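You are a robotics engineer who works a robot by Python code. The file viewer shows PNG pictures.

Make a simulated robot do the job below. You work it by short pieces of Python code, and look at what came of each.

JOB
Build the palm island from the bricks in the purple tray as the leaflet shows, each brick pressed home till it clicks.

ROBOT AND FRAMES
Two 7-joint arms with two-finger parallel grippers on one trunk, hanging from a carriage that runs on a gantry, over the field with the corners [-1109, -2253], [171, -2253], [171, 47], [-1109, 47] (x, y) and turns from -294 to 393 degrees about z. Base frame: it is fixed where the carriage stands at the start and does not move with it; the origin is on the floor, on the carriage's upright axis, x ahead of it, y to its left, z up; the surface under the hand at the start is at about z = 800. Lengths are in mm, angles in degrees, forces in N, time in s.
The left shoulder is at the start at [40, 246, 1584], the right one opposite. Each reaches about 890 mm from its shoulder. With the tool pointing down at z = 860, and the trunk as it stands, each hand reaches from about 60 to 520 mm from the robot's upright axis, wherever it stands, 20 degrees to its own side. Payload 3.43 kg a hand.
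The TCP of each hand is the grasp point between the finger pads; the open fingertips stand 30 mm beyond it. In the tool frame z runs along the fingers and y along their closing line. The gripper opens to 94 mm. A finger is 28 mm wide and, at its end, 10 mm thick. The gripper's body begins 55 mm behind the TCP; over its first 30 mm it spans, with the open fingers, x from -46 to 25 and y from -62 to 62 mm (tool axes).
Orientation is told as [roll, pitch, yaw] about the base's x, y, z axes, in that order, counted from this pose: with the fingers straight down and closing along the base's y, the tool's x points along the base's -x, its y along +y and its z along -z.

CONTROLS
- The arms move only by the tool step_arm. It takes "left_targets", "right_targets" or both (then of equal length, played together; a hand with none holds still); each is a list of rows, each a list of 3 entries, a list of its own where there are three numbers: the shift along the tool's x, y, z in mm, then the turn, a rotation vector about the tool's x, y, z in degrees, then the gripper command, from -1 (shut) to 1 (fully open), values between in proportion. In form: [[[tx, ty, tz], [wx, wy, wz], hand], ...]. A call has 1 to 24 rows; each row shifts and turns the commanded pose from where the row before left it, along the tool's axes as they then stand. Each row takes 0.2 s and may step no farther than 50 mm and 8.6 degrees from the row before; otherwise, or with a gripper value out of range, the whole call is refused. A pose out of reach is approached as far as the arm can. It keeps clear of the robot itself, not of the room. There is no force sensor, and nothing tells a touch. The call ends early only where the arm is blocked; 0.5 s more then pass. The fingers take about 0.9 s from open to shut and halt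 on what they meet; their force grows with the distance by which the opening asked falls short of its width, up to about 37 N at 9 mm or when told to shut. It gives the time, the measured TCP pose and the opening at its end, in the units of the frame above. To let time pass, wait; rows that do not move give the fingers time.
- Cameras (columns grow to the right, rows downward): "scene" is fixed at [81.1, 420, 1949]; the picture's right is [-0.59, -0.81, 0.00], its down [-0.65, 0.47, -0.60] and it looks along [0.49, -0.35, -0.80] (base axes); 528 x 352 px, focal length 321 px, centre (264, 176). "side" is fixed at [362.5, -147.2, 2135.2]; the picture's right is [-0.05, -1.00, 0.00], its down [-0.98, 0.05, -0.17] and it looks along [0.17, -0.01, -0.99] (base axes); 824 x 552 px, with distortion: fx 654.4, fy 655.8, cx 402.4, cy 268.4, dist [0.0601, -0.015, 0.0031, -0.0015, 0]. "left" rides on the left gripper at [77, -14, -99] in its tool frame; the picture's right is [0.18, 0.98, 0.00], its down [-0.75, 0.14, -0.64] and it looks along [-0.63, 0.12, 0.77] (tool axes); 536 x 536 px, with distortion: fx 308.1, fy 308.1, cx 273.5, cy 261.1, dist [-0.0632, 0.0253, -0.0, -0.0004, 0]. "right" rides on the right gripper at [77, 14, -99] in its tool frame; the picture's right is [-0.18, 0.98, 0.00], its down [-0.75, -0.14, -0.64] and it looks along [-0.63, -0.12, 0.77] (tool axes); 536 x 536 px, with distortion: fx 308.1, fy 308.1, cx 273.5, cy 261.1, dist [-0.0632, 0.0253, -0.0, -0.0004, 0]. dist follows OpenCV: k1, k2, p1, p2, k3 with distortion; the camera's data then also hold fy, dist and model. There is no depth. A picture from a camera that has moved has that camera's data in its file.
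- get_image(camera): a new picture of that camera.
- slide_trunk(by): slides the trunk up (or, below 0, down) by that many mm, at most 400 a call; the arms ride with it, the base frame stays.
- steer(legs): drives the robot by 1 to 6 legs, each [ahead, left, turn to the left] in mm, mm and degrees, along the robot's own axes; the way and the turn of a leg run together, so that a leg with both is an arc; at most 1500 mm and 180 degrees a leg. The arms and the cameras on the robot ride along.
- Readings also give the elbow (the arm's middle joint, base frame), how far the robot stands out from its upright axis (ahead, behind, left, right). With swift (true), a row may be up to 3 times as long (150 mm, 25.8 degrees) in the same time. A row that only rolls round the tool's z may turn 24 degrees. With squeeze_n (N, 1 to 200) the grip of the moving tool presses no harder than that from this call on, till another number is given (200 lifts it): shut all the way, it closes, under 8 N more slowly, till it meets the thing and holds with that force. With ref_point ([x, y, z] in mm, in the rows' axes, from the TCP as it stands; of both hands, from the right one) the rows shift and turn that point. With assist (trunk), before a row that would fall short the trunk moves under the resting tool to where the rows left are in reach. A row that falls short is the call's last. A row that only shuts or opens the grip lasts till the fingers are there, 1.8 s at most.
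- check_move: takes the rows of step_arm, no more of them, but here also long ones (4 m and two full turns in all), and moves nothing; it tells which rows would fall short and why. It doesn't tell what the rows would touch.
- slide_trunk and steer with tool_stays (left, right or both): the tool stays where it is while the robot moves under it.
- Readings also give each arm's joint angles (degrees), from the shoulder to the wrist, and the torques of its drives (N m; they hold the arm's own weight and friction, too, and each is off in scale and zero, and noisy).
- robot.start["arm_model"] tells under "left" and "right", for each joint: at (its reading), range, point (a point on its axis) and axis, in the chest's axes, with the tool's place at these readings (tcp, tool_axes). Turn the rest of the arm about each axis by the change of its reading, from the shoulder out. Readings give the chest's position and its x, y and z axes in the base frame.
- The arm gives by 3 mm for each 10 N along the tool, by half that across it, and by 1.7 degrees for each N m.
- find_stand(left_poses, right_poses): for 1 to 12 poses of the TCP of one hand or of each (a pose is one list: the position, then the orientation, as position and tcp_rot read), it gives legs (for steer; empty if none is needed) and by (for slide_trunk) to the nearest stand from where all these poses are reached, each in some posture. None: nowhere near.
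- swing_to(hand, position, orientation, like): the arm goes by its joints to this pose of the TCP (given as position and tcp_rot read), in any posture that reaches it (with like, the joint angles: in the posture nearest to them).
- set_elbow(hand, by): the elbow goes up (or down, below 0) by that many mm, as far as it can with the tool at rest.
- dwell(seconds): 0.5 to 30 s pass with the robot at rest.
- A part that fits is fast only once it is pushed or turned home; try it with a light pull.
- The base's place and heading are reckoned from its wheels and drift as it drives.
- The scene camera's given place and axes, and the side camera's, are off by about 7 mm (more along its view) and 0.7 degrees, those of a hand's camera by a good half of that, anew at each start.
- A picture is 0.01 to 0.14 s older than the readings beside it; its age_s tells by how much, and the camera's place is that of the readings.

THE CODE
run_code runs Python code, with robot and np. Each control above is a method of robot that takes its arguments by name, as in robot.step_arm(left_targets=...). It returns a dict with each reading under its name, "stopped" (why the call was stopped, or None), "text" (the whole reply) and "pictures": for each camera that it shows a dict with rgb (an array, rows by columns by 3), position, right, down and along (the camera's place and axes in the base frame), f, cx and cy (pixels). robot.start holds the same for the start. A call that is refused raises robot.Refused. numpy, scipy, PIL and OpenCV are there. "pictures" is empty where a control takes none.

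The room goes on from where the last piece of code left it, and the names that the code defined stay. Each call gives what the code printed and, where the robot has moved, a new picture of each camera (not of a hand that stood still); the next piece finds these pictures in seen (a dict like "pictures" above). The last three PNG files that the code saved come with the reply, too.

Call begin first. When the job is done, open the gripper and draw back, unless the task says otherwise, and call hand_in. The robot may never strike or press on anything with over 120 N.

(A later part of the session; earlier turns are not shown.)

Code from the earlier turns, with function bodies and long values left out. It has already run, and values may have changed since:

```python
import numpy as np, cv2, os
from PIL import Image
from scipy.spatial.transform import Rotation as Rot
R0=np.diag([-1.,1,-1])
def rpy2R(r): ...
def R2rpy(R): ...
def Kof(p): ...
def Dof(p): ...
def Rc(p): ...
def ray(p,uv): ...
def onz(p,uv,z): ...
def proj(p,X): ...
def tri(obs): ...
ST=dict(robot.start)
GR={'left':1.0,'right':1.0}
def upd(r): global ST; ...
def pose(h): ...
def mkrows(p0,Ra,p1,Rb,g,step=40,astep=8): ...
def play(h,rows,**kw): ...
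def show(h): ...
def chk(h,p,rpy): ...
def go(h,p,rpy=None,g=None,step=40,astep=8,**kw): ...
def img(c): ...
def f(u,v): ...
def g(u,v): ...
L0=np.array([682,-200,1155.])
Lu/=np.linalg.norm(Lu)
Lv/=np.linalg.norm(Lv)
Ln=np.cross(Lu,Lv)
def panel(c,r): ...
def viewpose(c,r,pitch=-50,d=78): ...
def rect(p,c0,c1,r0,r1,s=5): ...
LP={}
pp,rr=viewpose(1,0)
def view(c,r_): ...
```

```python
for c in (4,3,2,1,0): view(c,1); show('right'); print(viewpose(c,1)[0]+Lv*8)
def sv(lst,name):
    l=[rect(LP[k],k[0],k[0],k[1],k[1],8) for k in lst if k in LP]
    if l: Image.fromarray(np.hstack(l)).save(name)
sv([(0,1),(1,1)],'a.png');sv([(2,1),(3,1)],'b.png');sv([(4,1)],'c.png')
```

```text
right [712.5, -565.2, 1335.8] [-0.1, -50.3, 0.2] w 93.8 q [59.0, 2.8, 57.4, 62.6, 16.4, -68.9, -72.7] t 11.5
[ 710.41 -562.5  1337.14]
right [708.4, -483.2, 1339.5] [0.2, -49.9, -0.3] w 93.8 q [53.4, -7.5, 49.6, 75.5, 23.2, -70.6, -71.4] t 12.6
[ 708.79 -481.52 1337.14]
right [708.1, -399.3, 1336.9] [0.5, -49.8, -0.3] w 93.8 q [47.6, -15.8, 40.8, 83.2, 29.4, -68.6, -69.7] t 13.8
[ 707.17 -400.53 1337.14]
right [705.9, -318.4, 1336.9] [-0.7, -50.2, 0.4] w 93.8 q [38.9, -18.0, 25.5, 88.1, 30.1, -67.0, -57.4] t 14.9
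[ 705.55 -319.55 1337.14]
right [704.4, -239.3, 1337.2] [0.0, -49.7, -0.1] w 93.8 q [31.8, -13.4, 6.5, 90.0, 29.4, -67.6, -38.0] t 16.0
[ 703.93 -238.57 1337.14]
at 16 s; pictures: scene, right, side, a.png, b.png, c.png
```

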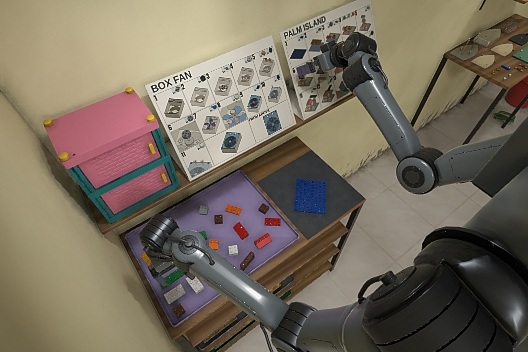

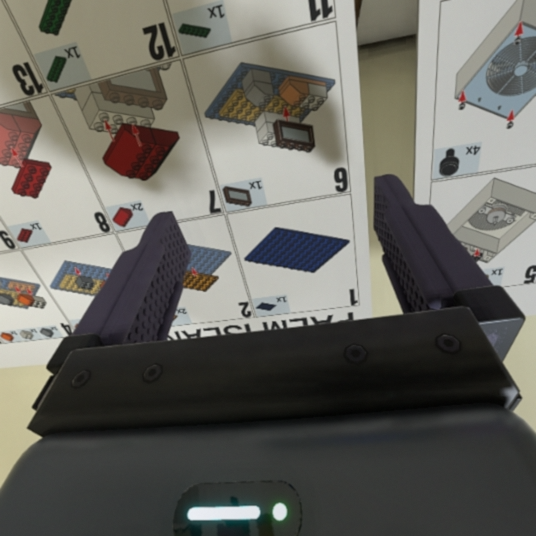

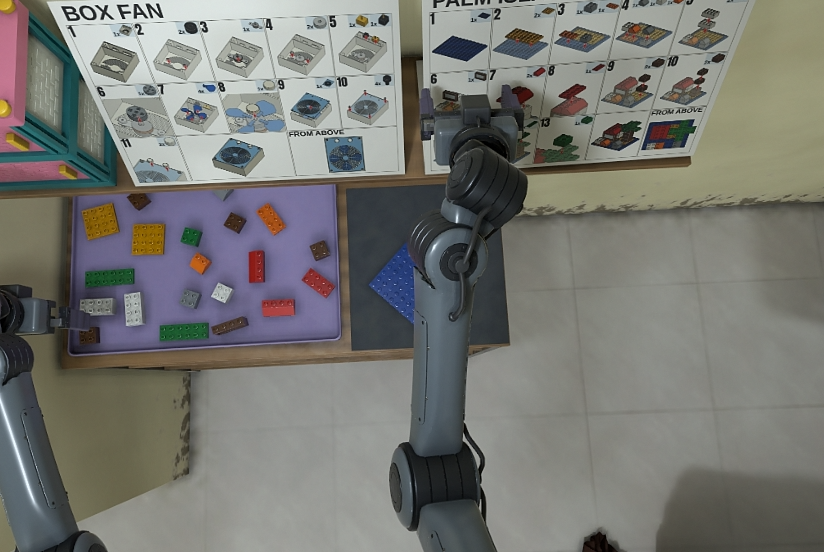

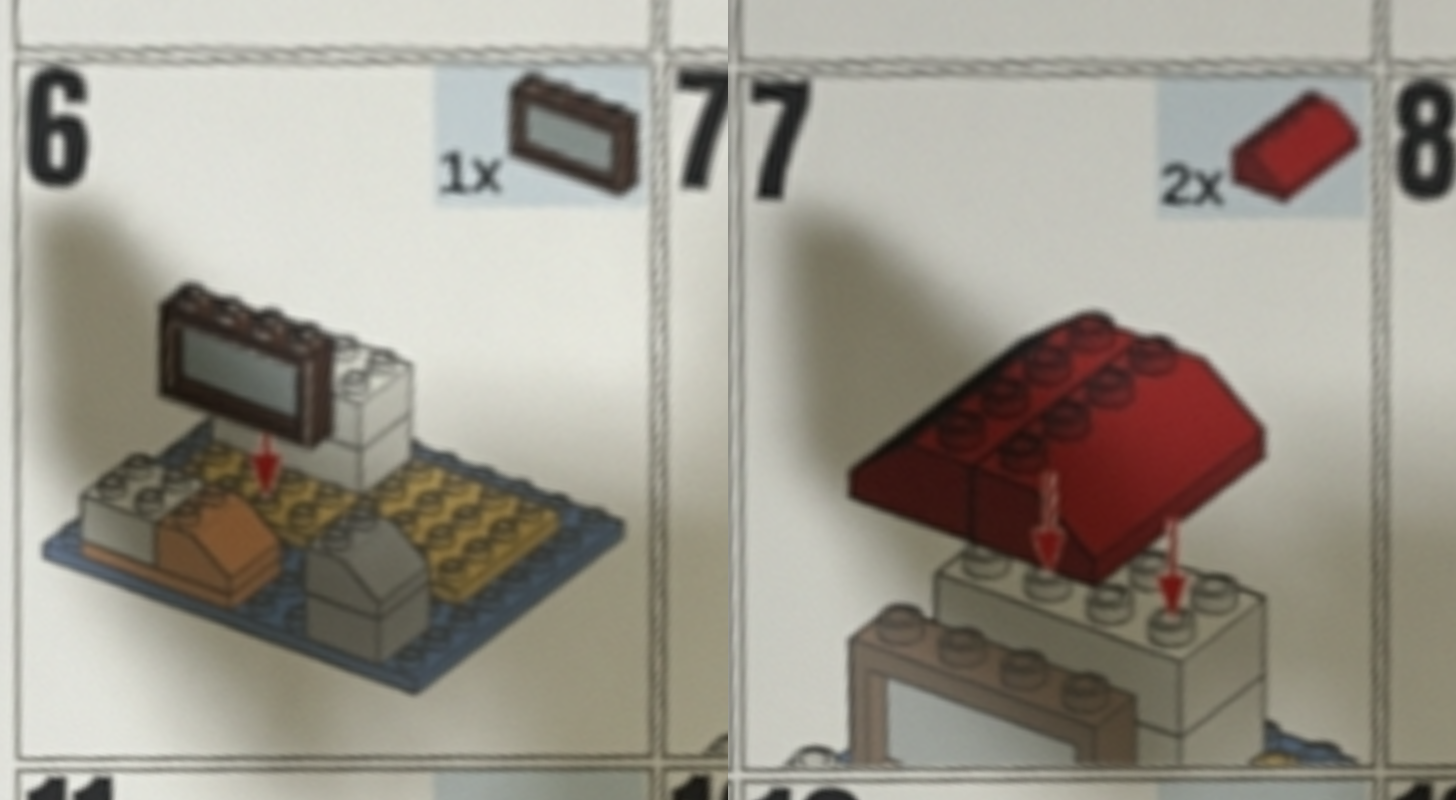

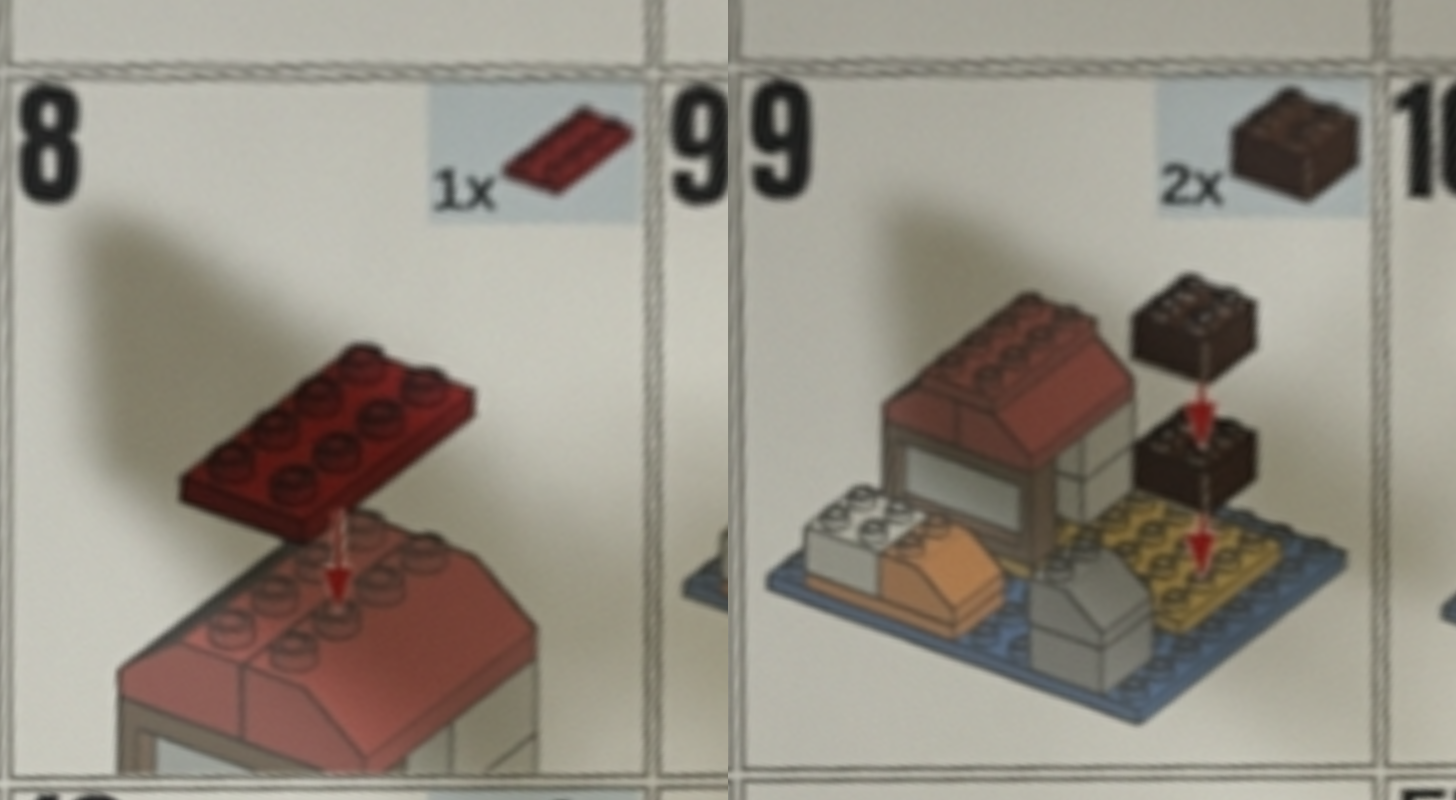

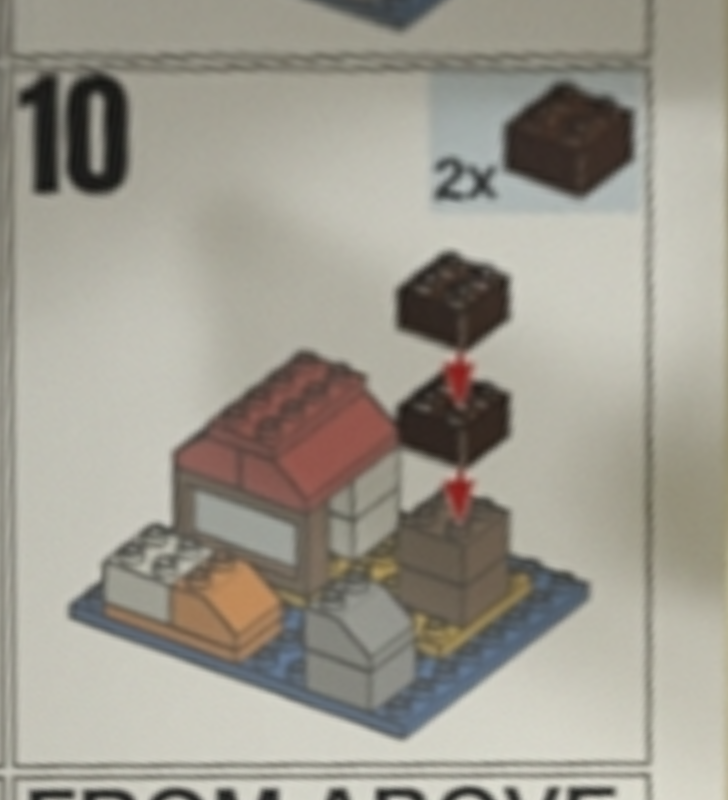

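```python
for c in (0,1,2,3,4): view(c,2); show('right')
sv([(0,2),(1,2)],'a.png');sv([(2,2),(3,2)],'b.png')
if (4,2) in LP: Image.fromarray(rect(LP[(4,2)],4,4,2,2,12)).save('c.png')
```

```text
right [658.4, -237.7, 1263.9] [0.5, -50.2, -0.5] w 93.8 q [18.0, -11.2, 5.6, 96.4, 14.0, -62.5, -22.9] t 17.1
right [660.0, -324.6, 1259.1] [-0.1, -49.6, 0.0] w 93.8 q [22.3, -11.6, 22.8, 94.2, -1.6, -64.6, -24.1] t 18.2
right [662.6, -399.7, 1263.9] [0.2, -50.3, 0.2] w 93.8 q [29.0, -10.0, 37.9, 89.6, -14.3, -66.4, -25.8] t 19.3
right [664.6, -481.3, 1261.8] [-0.4, -49.9, 0.2] w 93.8 q [35.3, -3.5, 47.9, 81.1, -21.5, -67.0, -27.6] t 20.3
right [669.9, -567.6, 1264.8] [-0.4, -49.9, 0.1] w 93.8 q [41.8, 6.8, 54.3, 67.3, -25.7, -65.5, -30.3] t 21.4
at 21 s; pictures: scene, right, side, a.png, b.png, c.png
```

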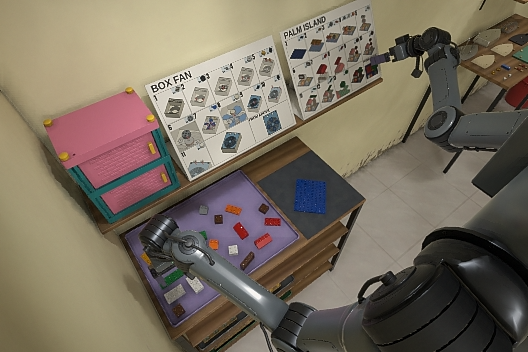

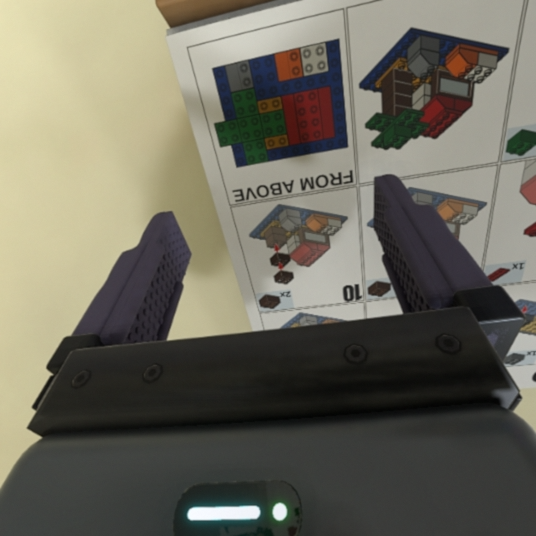

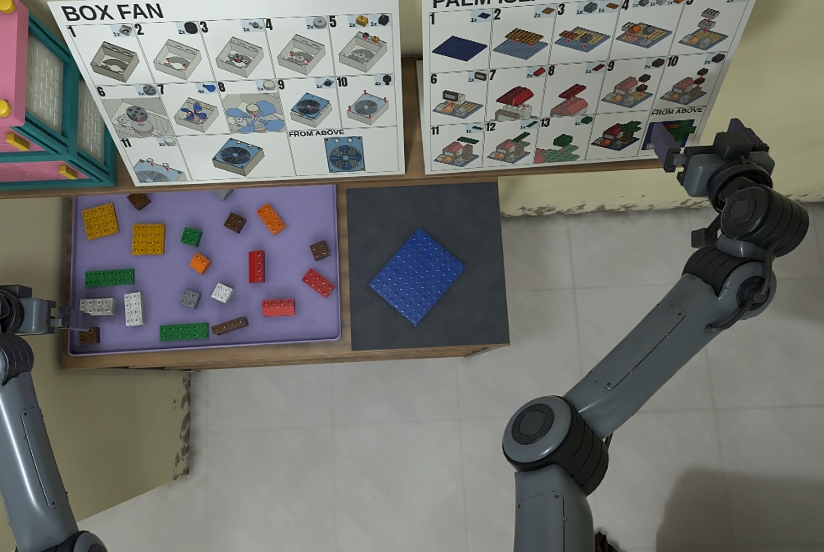

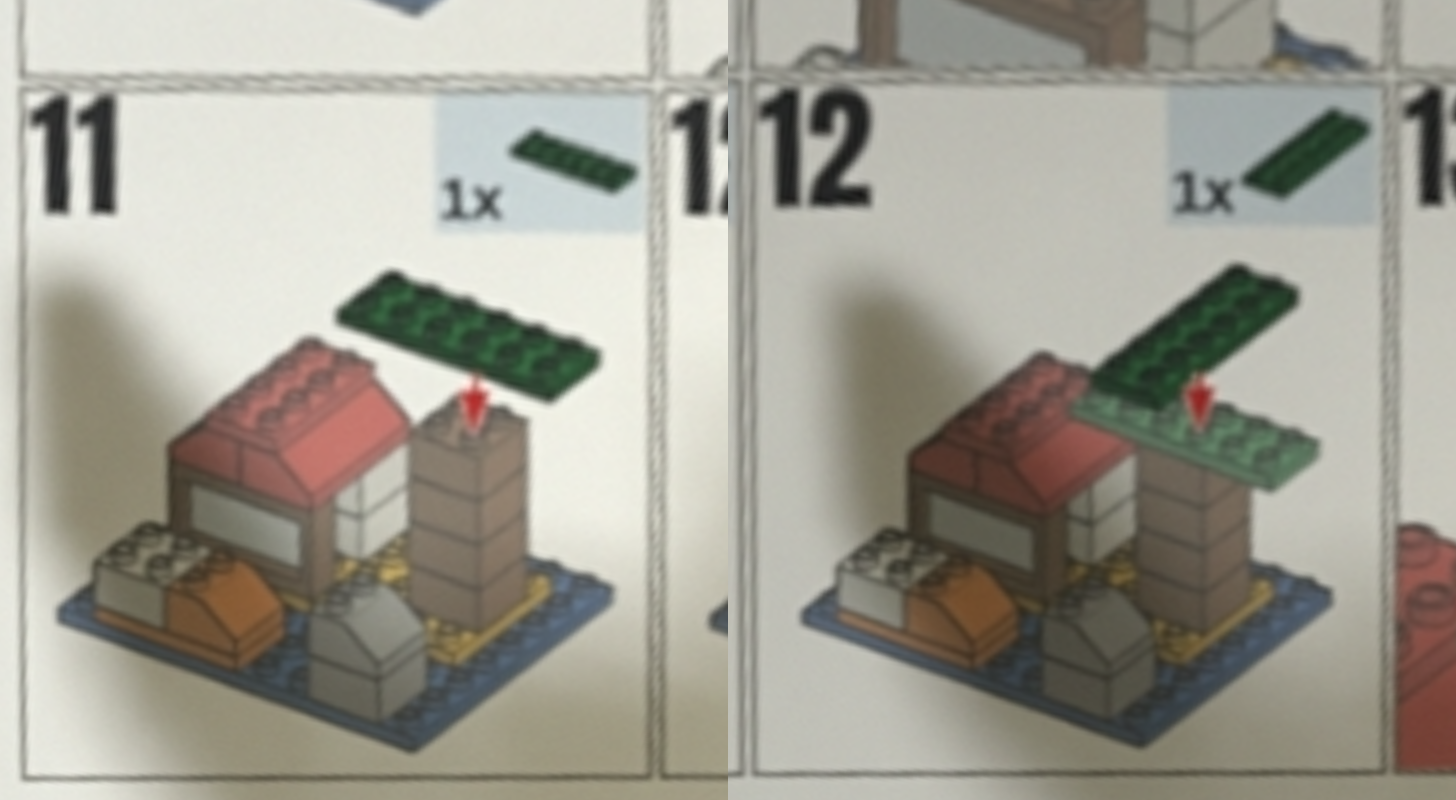

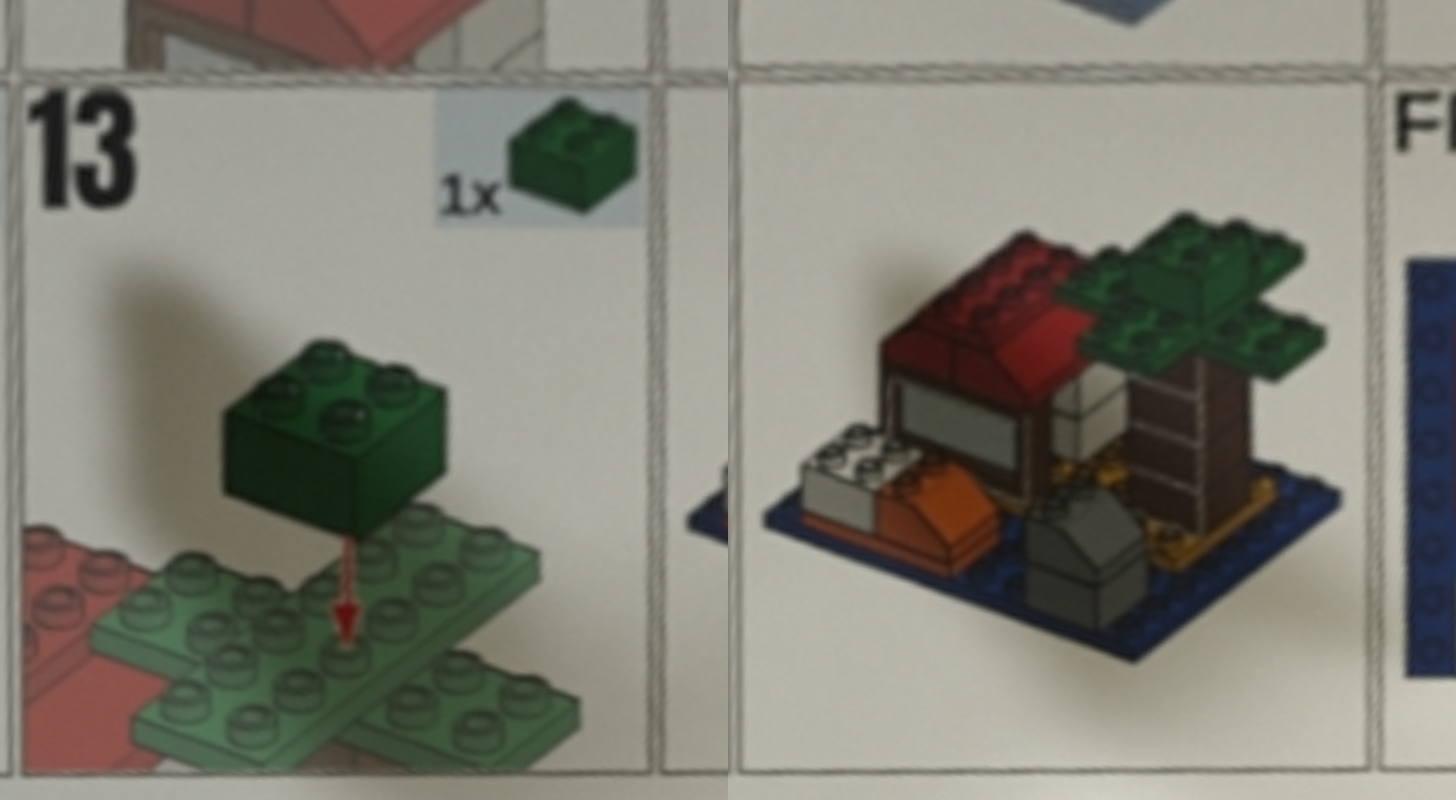

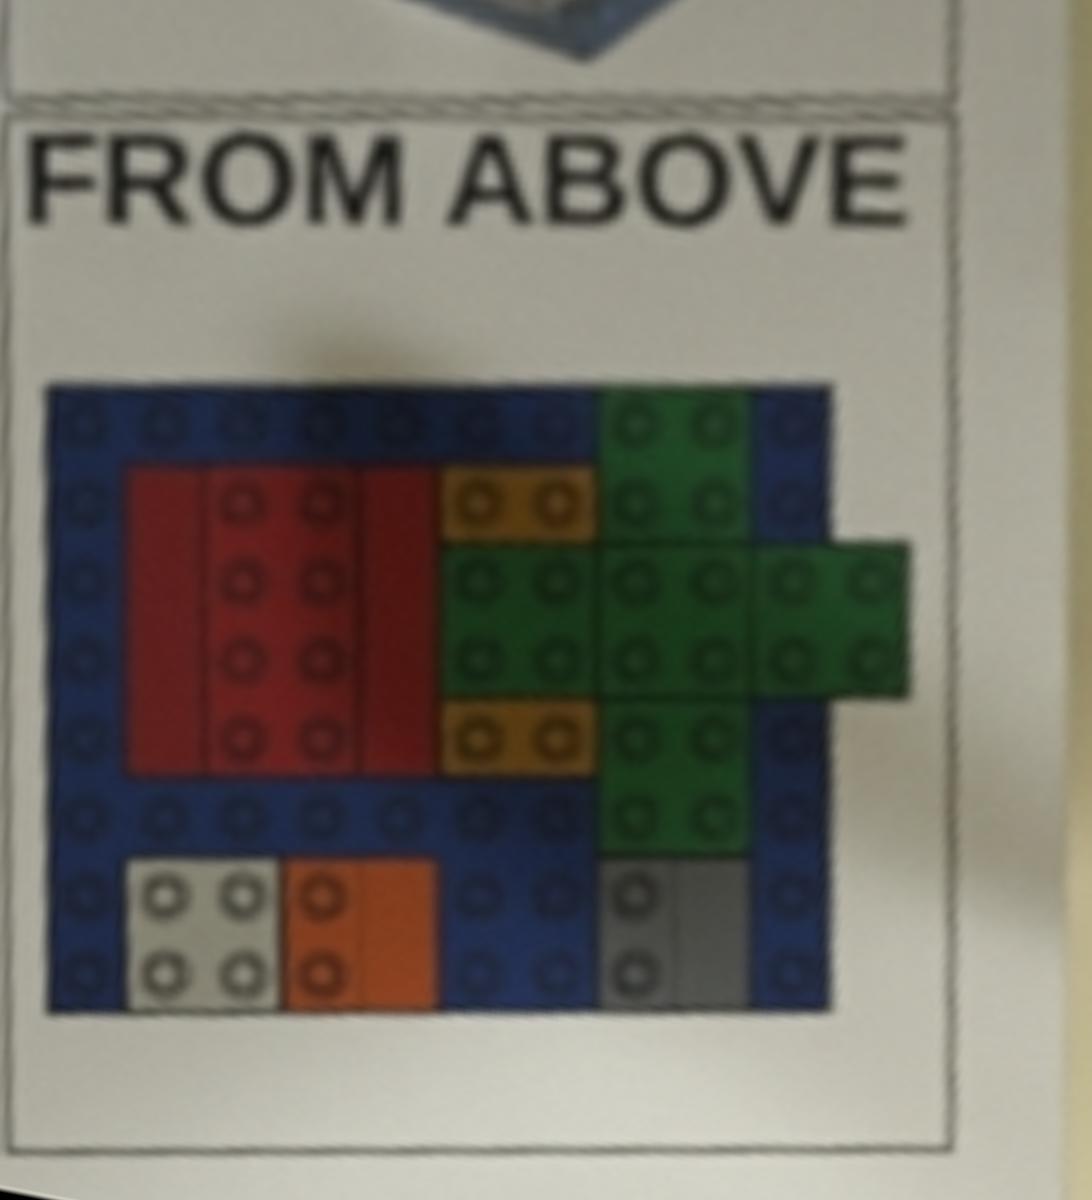

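```python
r=go('right',[560,-560,1270],[0,-40,0]); r=go('right',[450,-480,1080],[0,0,0]); show('right')
sd=img('side')
tray={'yelA':(100,221,809),'yelB':(149,239,809),'brn1':(139,200,820),'brn2':(234,222,820),'brn3':(319,250,820),'brn4':(89,335,820),
'grnB':(191,236,820),'grySl':(223,191,815),'orgP':(271,219,809),'orgSl':(200,263,815),'redS1':(257,266,815),'redS2':(278,308,815),'redP':(318,283,809),
'grnP1':(110,278,809),'grnP2':(184,332,809),'whA':(97,307,820),'whB':(134,309,820),'gryB':(190,298,820),'wh2':(222,293,820),'win':(230,326,835)}
for k,(u,v,z) in tray.items(): print(k,onz(sd,(u,v),z))
print(robot.find_stand(left_poses=[[715,465,835,0,0,0],[760,215,840,0,0,0],[480,485,840,0,0,0],[620,-220,840,0,0,45],[520,-160,960,0,0,-45],[750,390,840,0,0,0]])['text'])
```

```text
right [447.4, -482.3, 1076.7] [0.1, 0.2, 0.1] w 93.8 q [13.0, 6.2, 35.5, 81.2, -25.0, -96.1, -11.0] t 24.1
yelA [714.8  457.99 809.  ]
yelB [672.44 358.71 809.  ]
brn1 [752.67 376.06 820.  ]
brn2 [697.65 183.5  820.  ]
brn3 [631.1   11.21 820.  ]
brn4 [481.47 466.39 820.  ]
grnB [672.25 270.43 820.  ]
grySl [765.97 207.07 815.  ]
orgP [703.4  110.13 809.  ]
orgSl [616.39 253.47 815.  ]
redS1 [604.75 138.53 815.  ]
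redS2 [516.84  97.03 815.  ]
redP [564.82  16.21 809.  ]
grnP1 [595.29 434.51 809.  ]
grnP2 [478.61 285.69 809.  ]
whA [536.18 453.08 820.  ]
whB [528.47 380.9  820.  ]
gryB [545.03 271.2  820.  ]
wh2 [552.02 207.73 820.  ]
win [483.54 187.82 835.  ]
legs: [[167.6, -75.0, 0.0], [0.0, 0.0, -15.0]]
by: -400.0
at 24 s; pictures: scene, right, side
```

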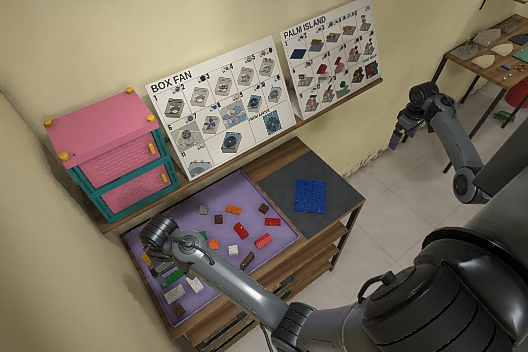

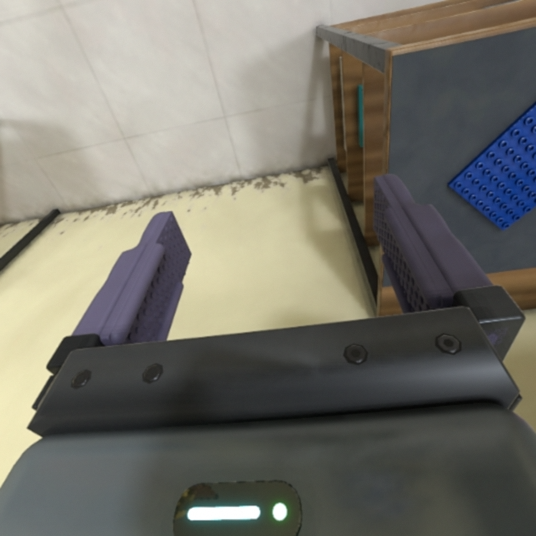

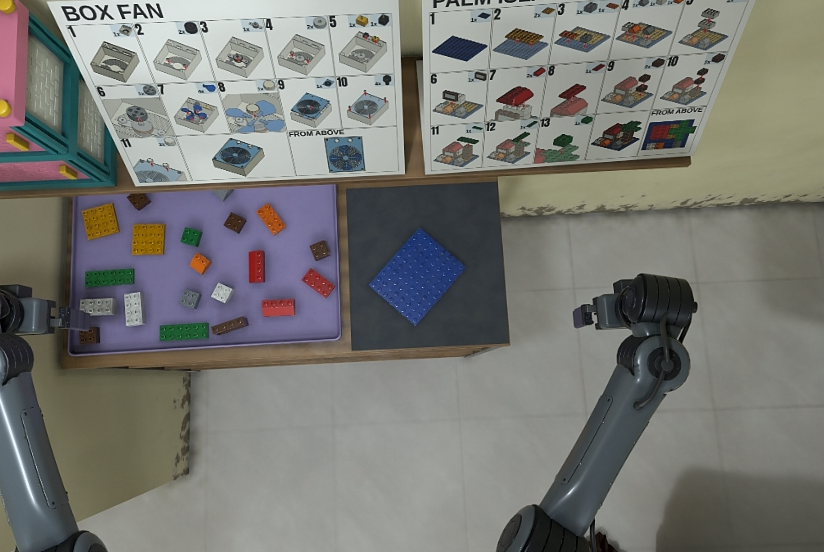

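```python
from scipy.optimize import least_squares
AM=robot.start['arm_model']
def fk(h,q):
    m=AM[h];T=np.eye(4);pts=[]
    for i in range(7):
        a=np.array(m['axis'][i]);a/=np.linalg.norm(a);pt=np.array(m['point'][i])
        pts.append(T[:3,:3]@pt+T[:3,3])
        R=Rot.from_rotvec(a*np.radians(q[i]-m['at'][i])).as_matrix()
        Ti=np.eye(4);Ti[:3,:3]=R;Ti[:3,3]=pt-R@pt;T=T@Ti
    return T[:3,:3]@np.array(m['tcp'])+T[:3,3],T[:3,:3]@np.array(m['tool_axes']).T,np.array(pts)
print(fk('right',ST['right_joint angles'])[0]+ST['chest position'],ST['right_position'])
def ik(h,p,R,chest,head,q0):
    Rh=Rot.from_euler('z',head,degrees=True).as_matrix()
    pl=Rh.T@(np.array(p)-chest);Rl=Rh.T@R
    rg=np.array(AM[h]['range'])
    def res(q):
        a,b,_=fk(h,q);return np.r_[a-pl,200*Rot.from_matrix(b.T@Rl).as_rotvec(),0.01*(q-q0)[:6]]
    s=least_squares(res,q0,bounds=(rg[:,0]+3,rg[:,1]-3))
    return s.x,np.linalg.norm(s.fun[:6]),fk(h,s.x)[2]@Rh.T+chest
q0=np.array([30,15,10,80,0,-80,0.])
for chest,head in [((165,-60,1300),0),((165,-60,1300),-15),((165,-40,1280),-15)]:
    print(chest,head)
    for p_ in [[715,465,835],[765,215,840],[480,485,840],[480,190,860],[620,-220,835],[520,-160,960],[750,390,840],[560,-120,835]]:
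        q,e,pts=ik('left',p_,R0,np.array(chest),head,q0);print(p_,q.round(),round(e,1),pts[3].round())
```

```text
[ 446.53 -482.07 1077.64] [447.4, -482.3, 1076.7]
(165, -60, 1300) 0
[715, 465, 835] [ 31.  16.  24.  58.   2. -93. -30.] 0.0 [ 398.  291. 1040.]
[765, 215, 840] [ 30.   1.   3.  66.  -2. -96.  -2.] 0.0 [ 403.  197. 1024.]
[480, 485, 840] [   0.    4.   44.  102.   10. -106.  -53.] 0.0 [230. 232. 964.]
[480, 190, 860] [ -19.    1.   -0.  126.    2. -108.   -2.] 0.0 [127. 191. 969.]
[620, -220, 835] [ 25. -20. -39.  63. -16. -92.  59.] 14.8 [ 357.   52. 1027.]
[520, -160, 960] [  10.  -11.  -47.  104.    0. -112.   48.] 31.4 [285.  98. 981.]
[750, 390, 840] [ 33.  12.  17.  58.   1. -93. -21.] 0.0 [ 411.  263. 1040.]
[560, -120, 835] [   9.  -10.  -37.   89.  -10. -103.   48.] 0.0 [284. 109. 978.]
(165, -60, 1300) -15
[715, 465, 835] [ 18.  19.  44.  72.   8. -98. -40.] 0.0 [ 414.  265. 1009.]
[765, 215, 840] [  18.    7.   18.   82.    3. -101.   -8.] 0.0 [406. 182. 990.]
[480, 485, 840] [  -4.    1.   65.  107.   15. -106.  -65.] 0.0 [265. 204. 962.]
[480, 190, 860] [ -30.   -7.   16.  134.    6. -104.   -8.] 0.0 [123. 170. 992.]
[620, -220, 835] [ 20. -13. -28.  75.  -8. -99.  54.] 0.0 [ 376.   46. 1001.]
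[520, -160, 960] [   4.   -3.  -37.  117.    0. -112.   52.] 38.9 [305. 119. 965.]
[750, 390, 840] [ 19.  16.  35.  74.   6. -99. -30.] 0.0 [ 422.  239. 1005.]
[560, -120, 835] [   2.   -3.  -27.  101.   -7. -105.   49.] 0.0 [300. 124. 964.]
(165, -40, 1280) -15
[715, 465, 835] [  17.   18.   42.   77.    8. -102.  -38.] 0.0 [408. 278. 984.]
[765, 215, 840] [  18.    6.   16.   85.    3. -104.   -5.] 0.0 [408. 197. 970.]
[480, 485, 840] [  -6.   -0.   63.  112.   14. -110.  -62.] 0.0 [256. 217. 941.]
[480, 190, 860] [ -30.   -4.   11.  137.    6. -108.   -2.] 0.0 [127. 204. 971.]
[620, -220, 835] [  22.  -15.  -29.   74.   -9. -101.   56.] 0.0 [383.  51. 990.]
[520, -160, 960] [   6.   -5.  -39.  116.    0. -112.   54.] 47.0 [314. 124. 949.]
[750, 390, 840] [  19.   15.   33.   79.    7. -103.  -28.] 0.0 [418. 253. 982.]
[560, -120, 835] [   5.   -5.  -28.  101.   -7. -107.   51.] 0.0 [309. 130. 947.]
at 24 s; pictures: none, as the robot has not moved
```

```python
r=go('right',[380,-480,1170],[0,0,0]); show('right')
r=go('left',[400,330,1170],[0,0,0]); show('left')
r=upd(robot.steer(legs=[[150,-100,0]])); print(r['text'])
r=upd(robot.slide_trunk(by=-220)); print(r['text'])
```

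```text
right [381.9, -481.4, 1170.3] [0.0, -0.1, 0.1] w 93.8 q [1.0, 14.4, 20.3, 104.9, 33.3, -114.5, -52.1] t 26.4
left [453.3, 387.9, 1125.6] [0.0, -0.1, 0.1] w 93.7 q [8.7, 13.3, 0.7, 93.2, 47.5, -107.7, -48.9] t 28.0
time: 29.8
left_position: [598.4, 289.0, 1125.2]
left_tcp_rot: [-0.1, -0.1, 0.0]
left_gripper_width: 93.7
left_joint angles: [8.7, 13.3, 0.8, 93.1, 47.4, -107.8, -48.9]
left_joint torques: [13.61, 6.56, 2.69, 9.39, 0.05, 0.04, -0.06]
left_elbow: [264.7, 223.8, 1263.7]
right_position: [525.2, -579.9, 1171.5]
right_tcp_rot: [0.0, -0.2, 0.0]
right_gripper_width: 93.8
right_joint angles: [0.9, 14.4, 20.3, 104.9, 33.3, -114.5, -52.1]
right_joint torques: [5.84, 11.86, 0.24, 9.05, -0.02, -0.05, 0.05]
right_elbow: [218.4, -439.2, 1259.0]
trunk travel left (down, up): [-737.0, 44.0]
robot x, y, heading: [141.7, -95.1, -0.2]
stands out: [508.0, 94.0, 450.0, 543.0]
chest position: [145.0, -100.0, 1584.0]
chest axes: [[1.0, -0.0019, 0.0001], [0.0019, 1.0, -0.0001], [-0.0001, 0.0001, 1.0]]
time: 33.0
left_position: [598.7, 287.6, 905.5]
left_tcp_rot: [-0.1, -0.1, 0.0]
left_gripper_width: 93.7
left_joint angles: [8.7, 13.2, 0.9, 93.0, 47.5, -107.6, -49.0]
left_joint torques: [12.92, 6.1, 2.88, 9.06, 0.0, 0.11, -0.04]
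left_elbow: [267.2, 224.5, 1044.8]
right_position: [523.9, -579.7, 951.4]
right_tcp_rot: [0.0, -0.2, 0.0]
right_gripper_width: 93.8
right_joint angles: [0.9, 14.2, 20.3, 104.8, 33.3, -114.2, -52.1]
right_joint torques: [6.25, 11.19, 0.86, 8.49, 0.0, 0.05, 0.09]
right_elbow: [216.6, -439.4, 1037.9]
trunk travel left (down, up): [-517.0, 264.0]
robot x, y, heading: [142.1, -95.5, -0.2]
stands out: [507.0, 94.0, 450.0, 543.0]
chest position: [145.2, -99.2, 1366.6]
chest axes: [[1.0, -0.0019, 0.0], [0.0019, 1.0, 0.0], [0.0, 0.0, 1.0]]
at 33 s; pictures: scene, right, left, side
```

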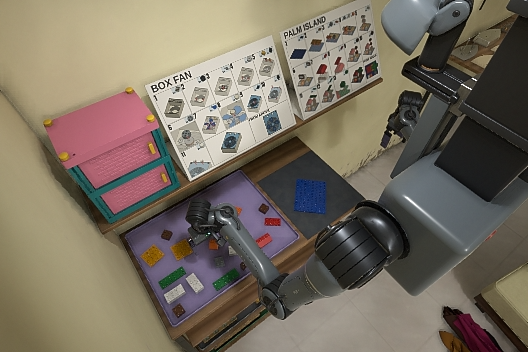

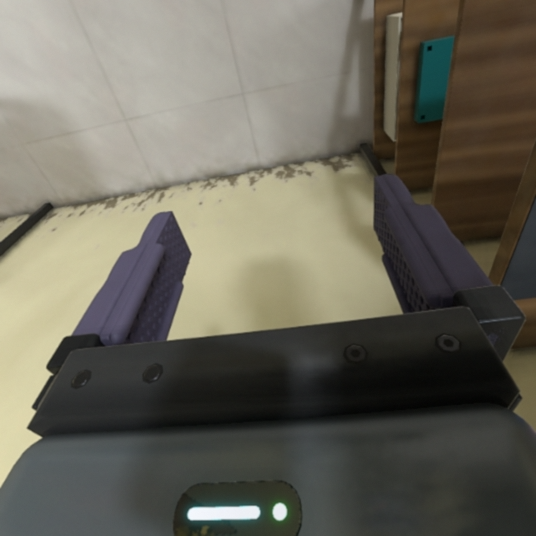

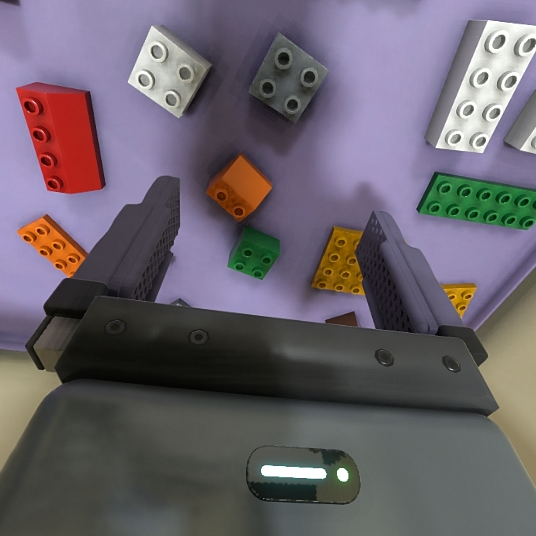

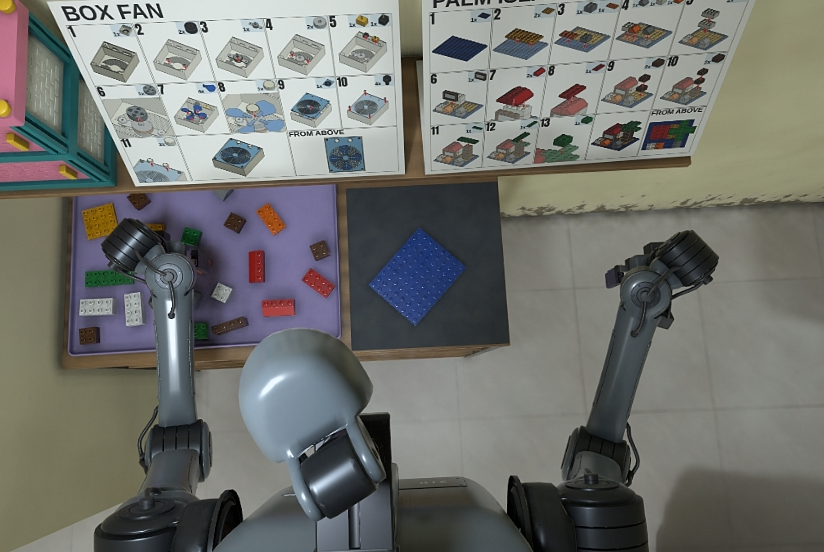

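```python
class Short(Exception): pass
CMD={h:pose(h) for h in ('left','right')}
def play(h,rows,**kw):
    for i in range(0,len(rows),24):
        ch=rows[i:i+24]
        r=upd(robot.step_arm(**{h+'_targets':ch},**kw))
        p,R=CMD[h]
        for t,w,g in ch:
            p=p+R@np.array(t);R=R@Rot.from_rotvec(np.radians(w)).as_matrix()
        CMD[h]=(p,R)
        if r.get('stopped') or 'out of reach' in r['text'] or 'blocked' in r['text']:
            CMD[h]=pose(h); print(r['text']); raise Short()
    return r
def go(h,p,rpy=None,g=None,step=40,astep=8,**kw):
    p0,Ra=CMD[h]
    Rb=Ra if rpy is None else (rpy if np.ndim(rpy)==2 else rpy2R(rpy))
    if g is not None: GR[h]=g
    return play(h,mkrows(p0,Ra,p,Rb,GR[h],step,astep),**kw)
def err(h='left'):
    p,R=pose(h);pc,Rc_=CMD[h]
    return np.r_[p-pc,np.degrees(Rot.from_matrix(R@Rc_.T).as_rotvec())]
print(chk('left',[590,-170,910],[0,0,0]))
r=go('left',[590,100,915],[0,0,0]); show('left'); print(err())
r=go('left',[590,-170,910],[0,0,0]); show('left'); print(err()); print(r['text'])
```

```text
left hand would fall short: row 1, 2, 3, 4, 5 (row 1: the arm would meet the robot's body; short by 92.0 mm and 0.0 degrees; another posture of the arm reaches the last pose; with assist the robot looks for a place from which the rows are in reach)
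time: 33.4
left_position: [598.6, 287.7, 905.2]
left_tcp_rot: [-0.1, -0.1, 0.0]
left_gripper_width: 93.7
left_joint angles: [8.7, 13.1, 0.9, 93.0, 47.4, -107.6, -49.0]
left_joint torques: [13.48, 6.6, 2.68, 9.19, 0.03, 0.07, -0.06]
left_elbow: [267.2, 224.5, 1044.8]
left hand out of reach, approached as far as the arm can: row 1 (row 1: the arm would meet the robot's body; short by 38.0 mm and 0.0 degrees)
right_position: [524.0, -579.7, 951.5]
right_tcp_rot: [0.0, -0.2, 0.0]
right_gripper_width: 93.8
right_joint angles: [0.9, 14.2, 20.4, 104.8, 33.3, -114.3, -52.1]
right_joint torques: [6.06, 12.5, 1.41, 9.11, 0.02, -0.26, 0.08]
right_elbow: [216.6, -439.4, 1037.9]
left joints allow a turn about the tool's z of: [200.0, 0.0]
trunk travel left (down, up): [-517.0, 264.0]
robot x, y, heading: [142.1, -95.5, -0.2]
stands out: [507.0, 94.0, 450.0, 543.0]
chest position: [145.2, -99.2, 1366.5]
chest axes: [[1.0, -0.0019, 0.0], [0.0019, 1.0, 0.0], [0.0, 0.0, 1.0]]
Traceback (most recent call last):
  File "code14", line 24, in <module>
    r=go('left',[590,100,915],[0,0,0]); show('left'); print(err())
  File "code14", line 19, in go
    return play(h,mkrows(p0,Ra,p,Rb,GR[h],step,astep),**kw)
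  File "code14", line 13, in play
    CMD[h]=pose(h); print(r['text']); raise Short()
                                      ^^^^^^^^^^^^^
Short
at 33 s; pictures: scene, side
```

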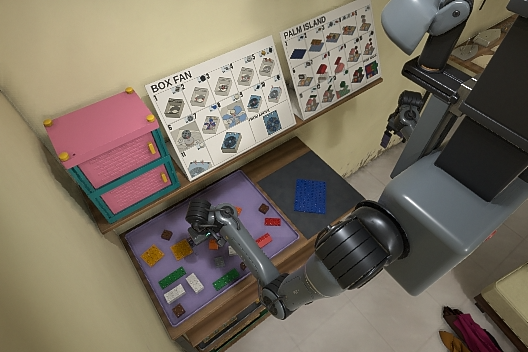

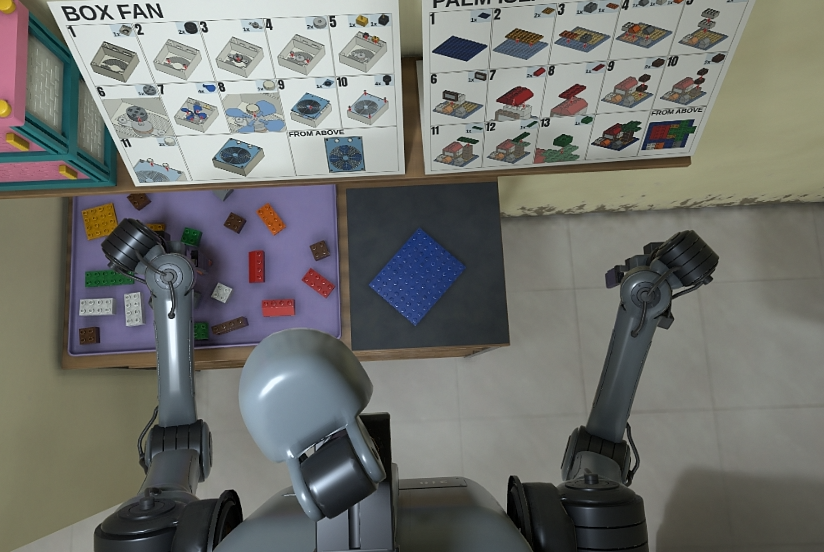

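```python
def sync():
    for h in ('left','right'): CMD[h]=pose(h)
r=upd(robot.slide_trunk(by=80)); sync(); show('left')
print(chk('left',[600,288,915],[0,0,0]))
print(chk('left',[640,200,915],[0,0,0]))
print(chk('left',[590,-170,910],[0,0,0]))
```

```text
left [598.6, 287.1, 983.5] [-0.1, -0.1, 0.0] w 93.7 q [8.7, 13.2, 0.9, 93.1, 47.2, -107.7, -48.8] t 35.0
every row is in reach
every row is in reach
left hand would fall short: row 1, 2, 3, 4, 5 (row 1: the arm would meet the robot's body; short by 91.0 mm and 0.0 degrees; another posture of the arm reaches the last pose; with assist the robot looks for a place from which the rows are in reach)
at 35 s; pictures: scene, right, left, side
```

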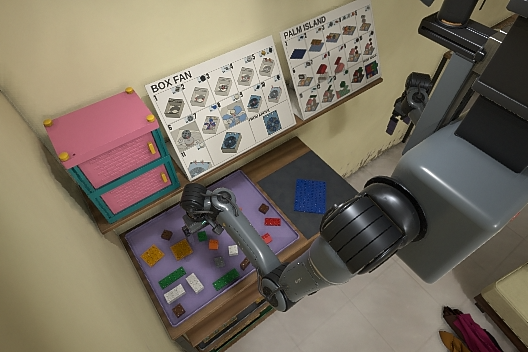

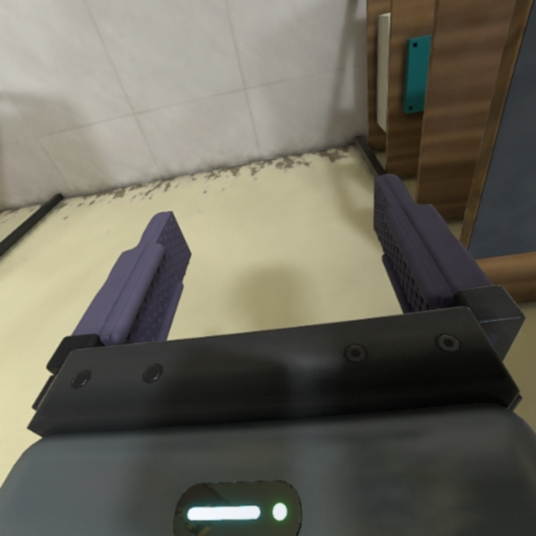

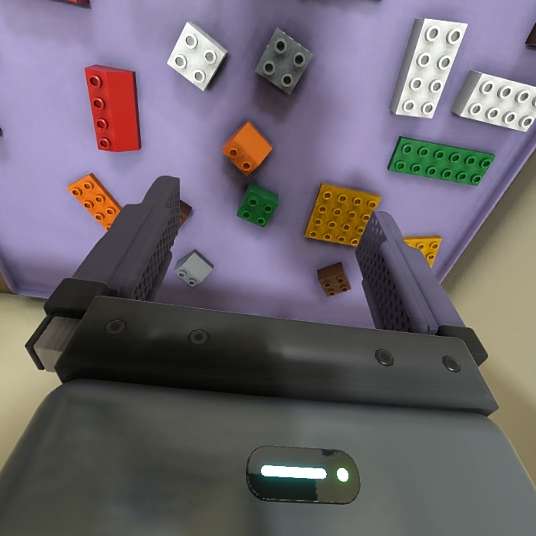

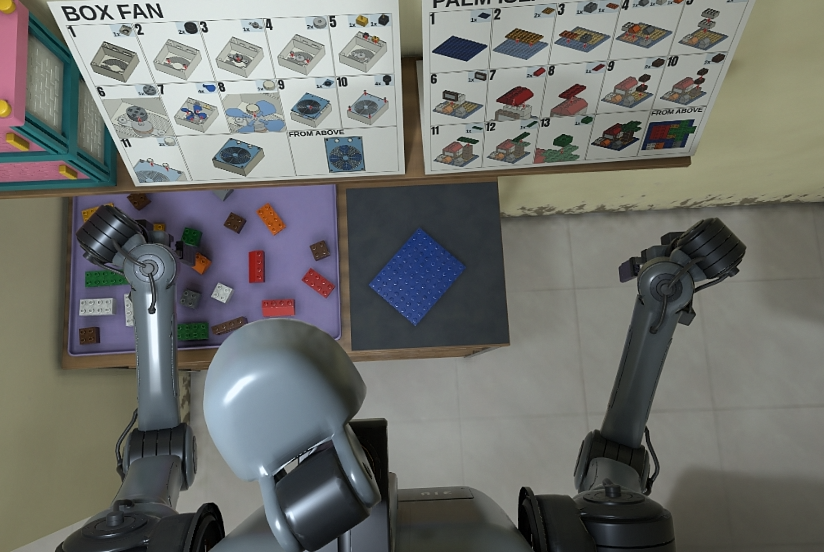

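```python
sd=seen['side']
print(onz(sd,[(10,197),(230,188),(450,177),(690,165)],1148))
r=go('left',[590,288,905],[0,0,0]); show('left'); print(err())
print(chk('left',[590,-170,905],[0,0,0]))
print(chk('left',[590,-60,905],[0,0,0]))
```

```text
[[ 668.41  438.06 1148.  ]
 [ 668.55  106.93 1148.  ]
 [ 671.05 -236.05 1148.  ]
 [ 672.5  -609.87 1148.  ]]
left [588.3, 285.4, 908.5] [-0.1, -0.1, 0.0] w 93.7 q [8.2, 3.6, 9.4, 83.5, 45.1, -93.2, -54.8] t 35.9
[-1.7 -2.6  3.5 -0.1 -0.1 -0. ]
every row is in reach
every row is in reach
at 36 s; pictures: scene, left, side
```

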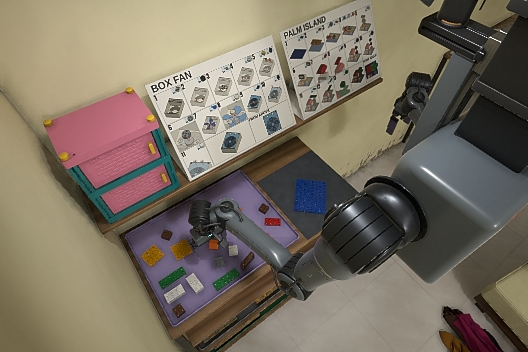

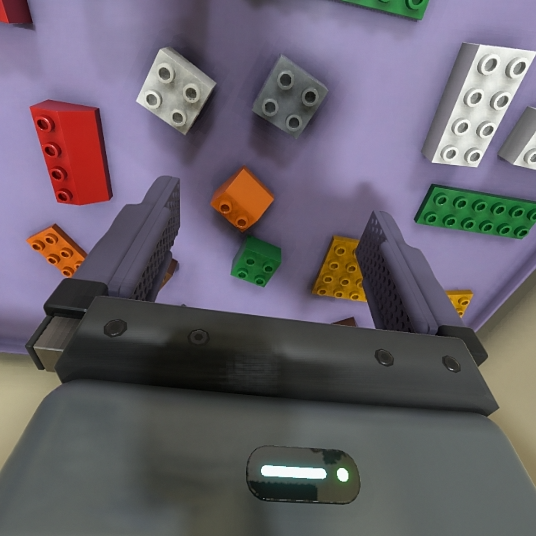

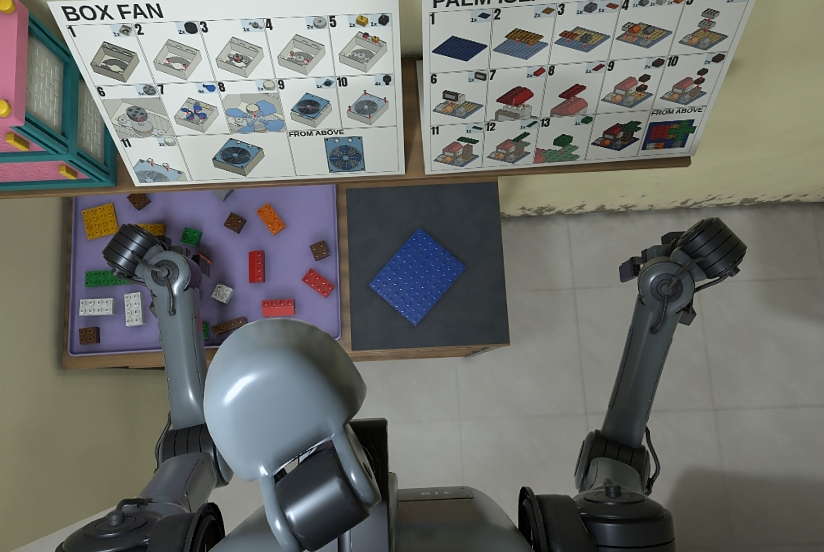

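```python
r=go('left',[590,-170,900],[0,0,0]); show('left'); print(err())
for i in range(3):
    r=upd(robot.dwell(seconds=0.5)); print(ST['time'],err(),ST['chest position'])
p=img('left')
Image.fromarray(p['rgb'][:340]).resize((1608,1020),Image.BICUBIC).save('a.png')
```

```text
left [589.3, -168.8, 901.4] [0.2, -0.1, -0.1] w 93.7 q [23.9, -11.4, -33.7, 59.5, -42.1, -83.9, 77.0] t 41.1
[-0.7  1.2  1.4  0.2 -0.1 -0.1]
41.6 [ 0.6 -0.2  1.2 -0.2  0.1 -0.2] [144.0, -98.9, 1444.4]
42.1 [ 0.7 -0.1  1.2 -0.2  0.1 -0.2] [144.0, -98.9, 1444.4]
42.6 [ 0.7 -0.   1.2 -0.2  0.1 -0.2] [144.0, -98.9, 1444.4]
at 43 s; pictures: scene, left, side, a.png
```

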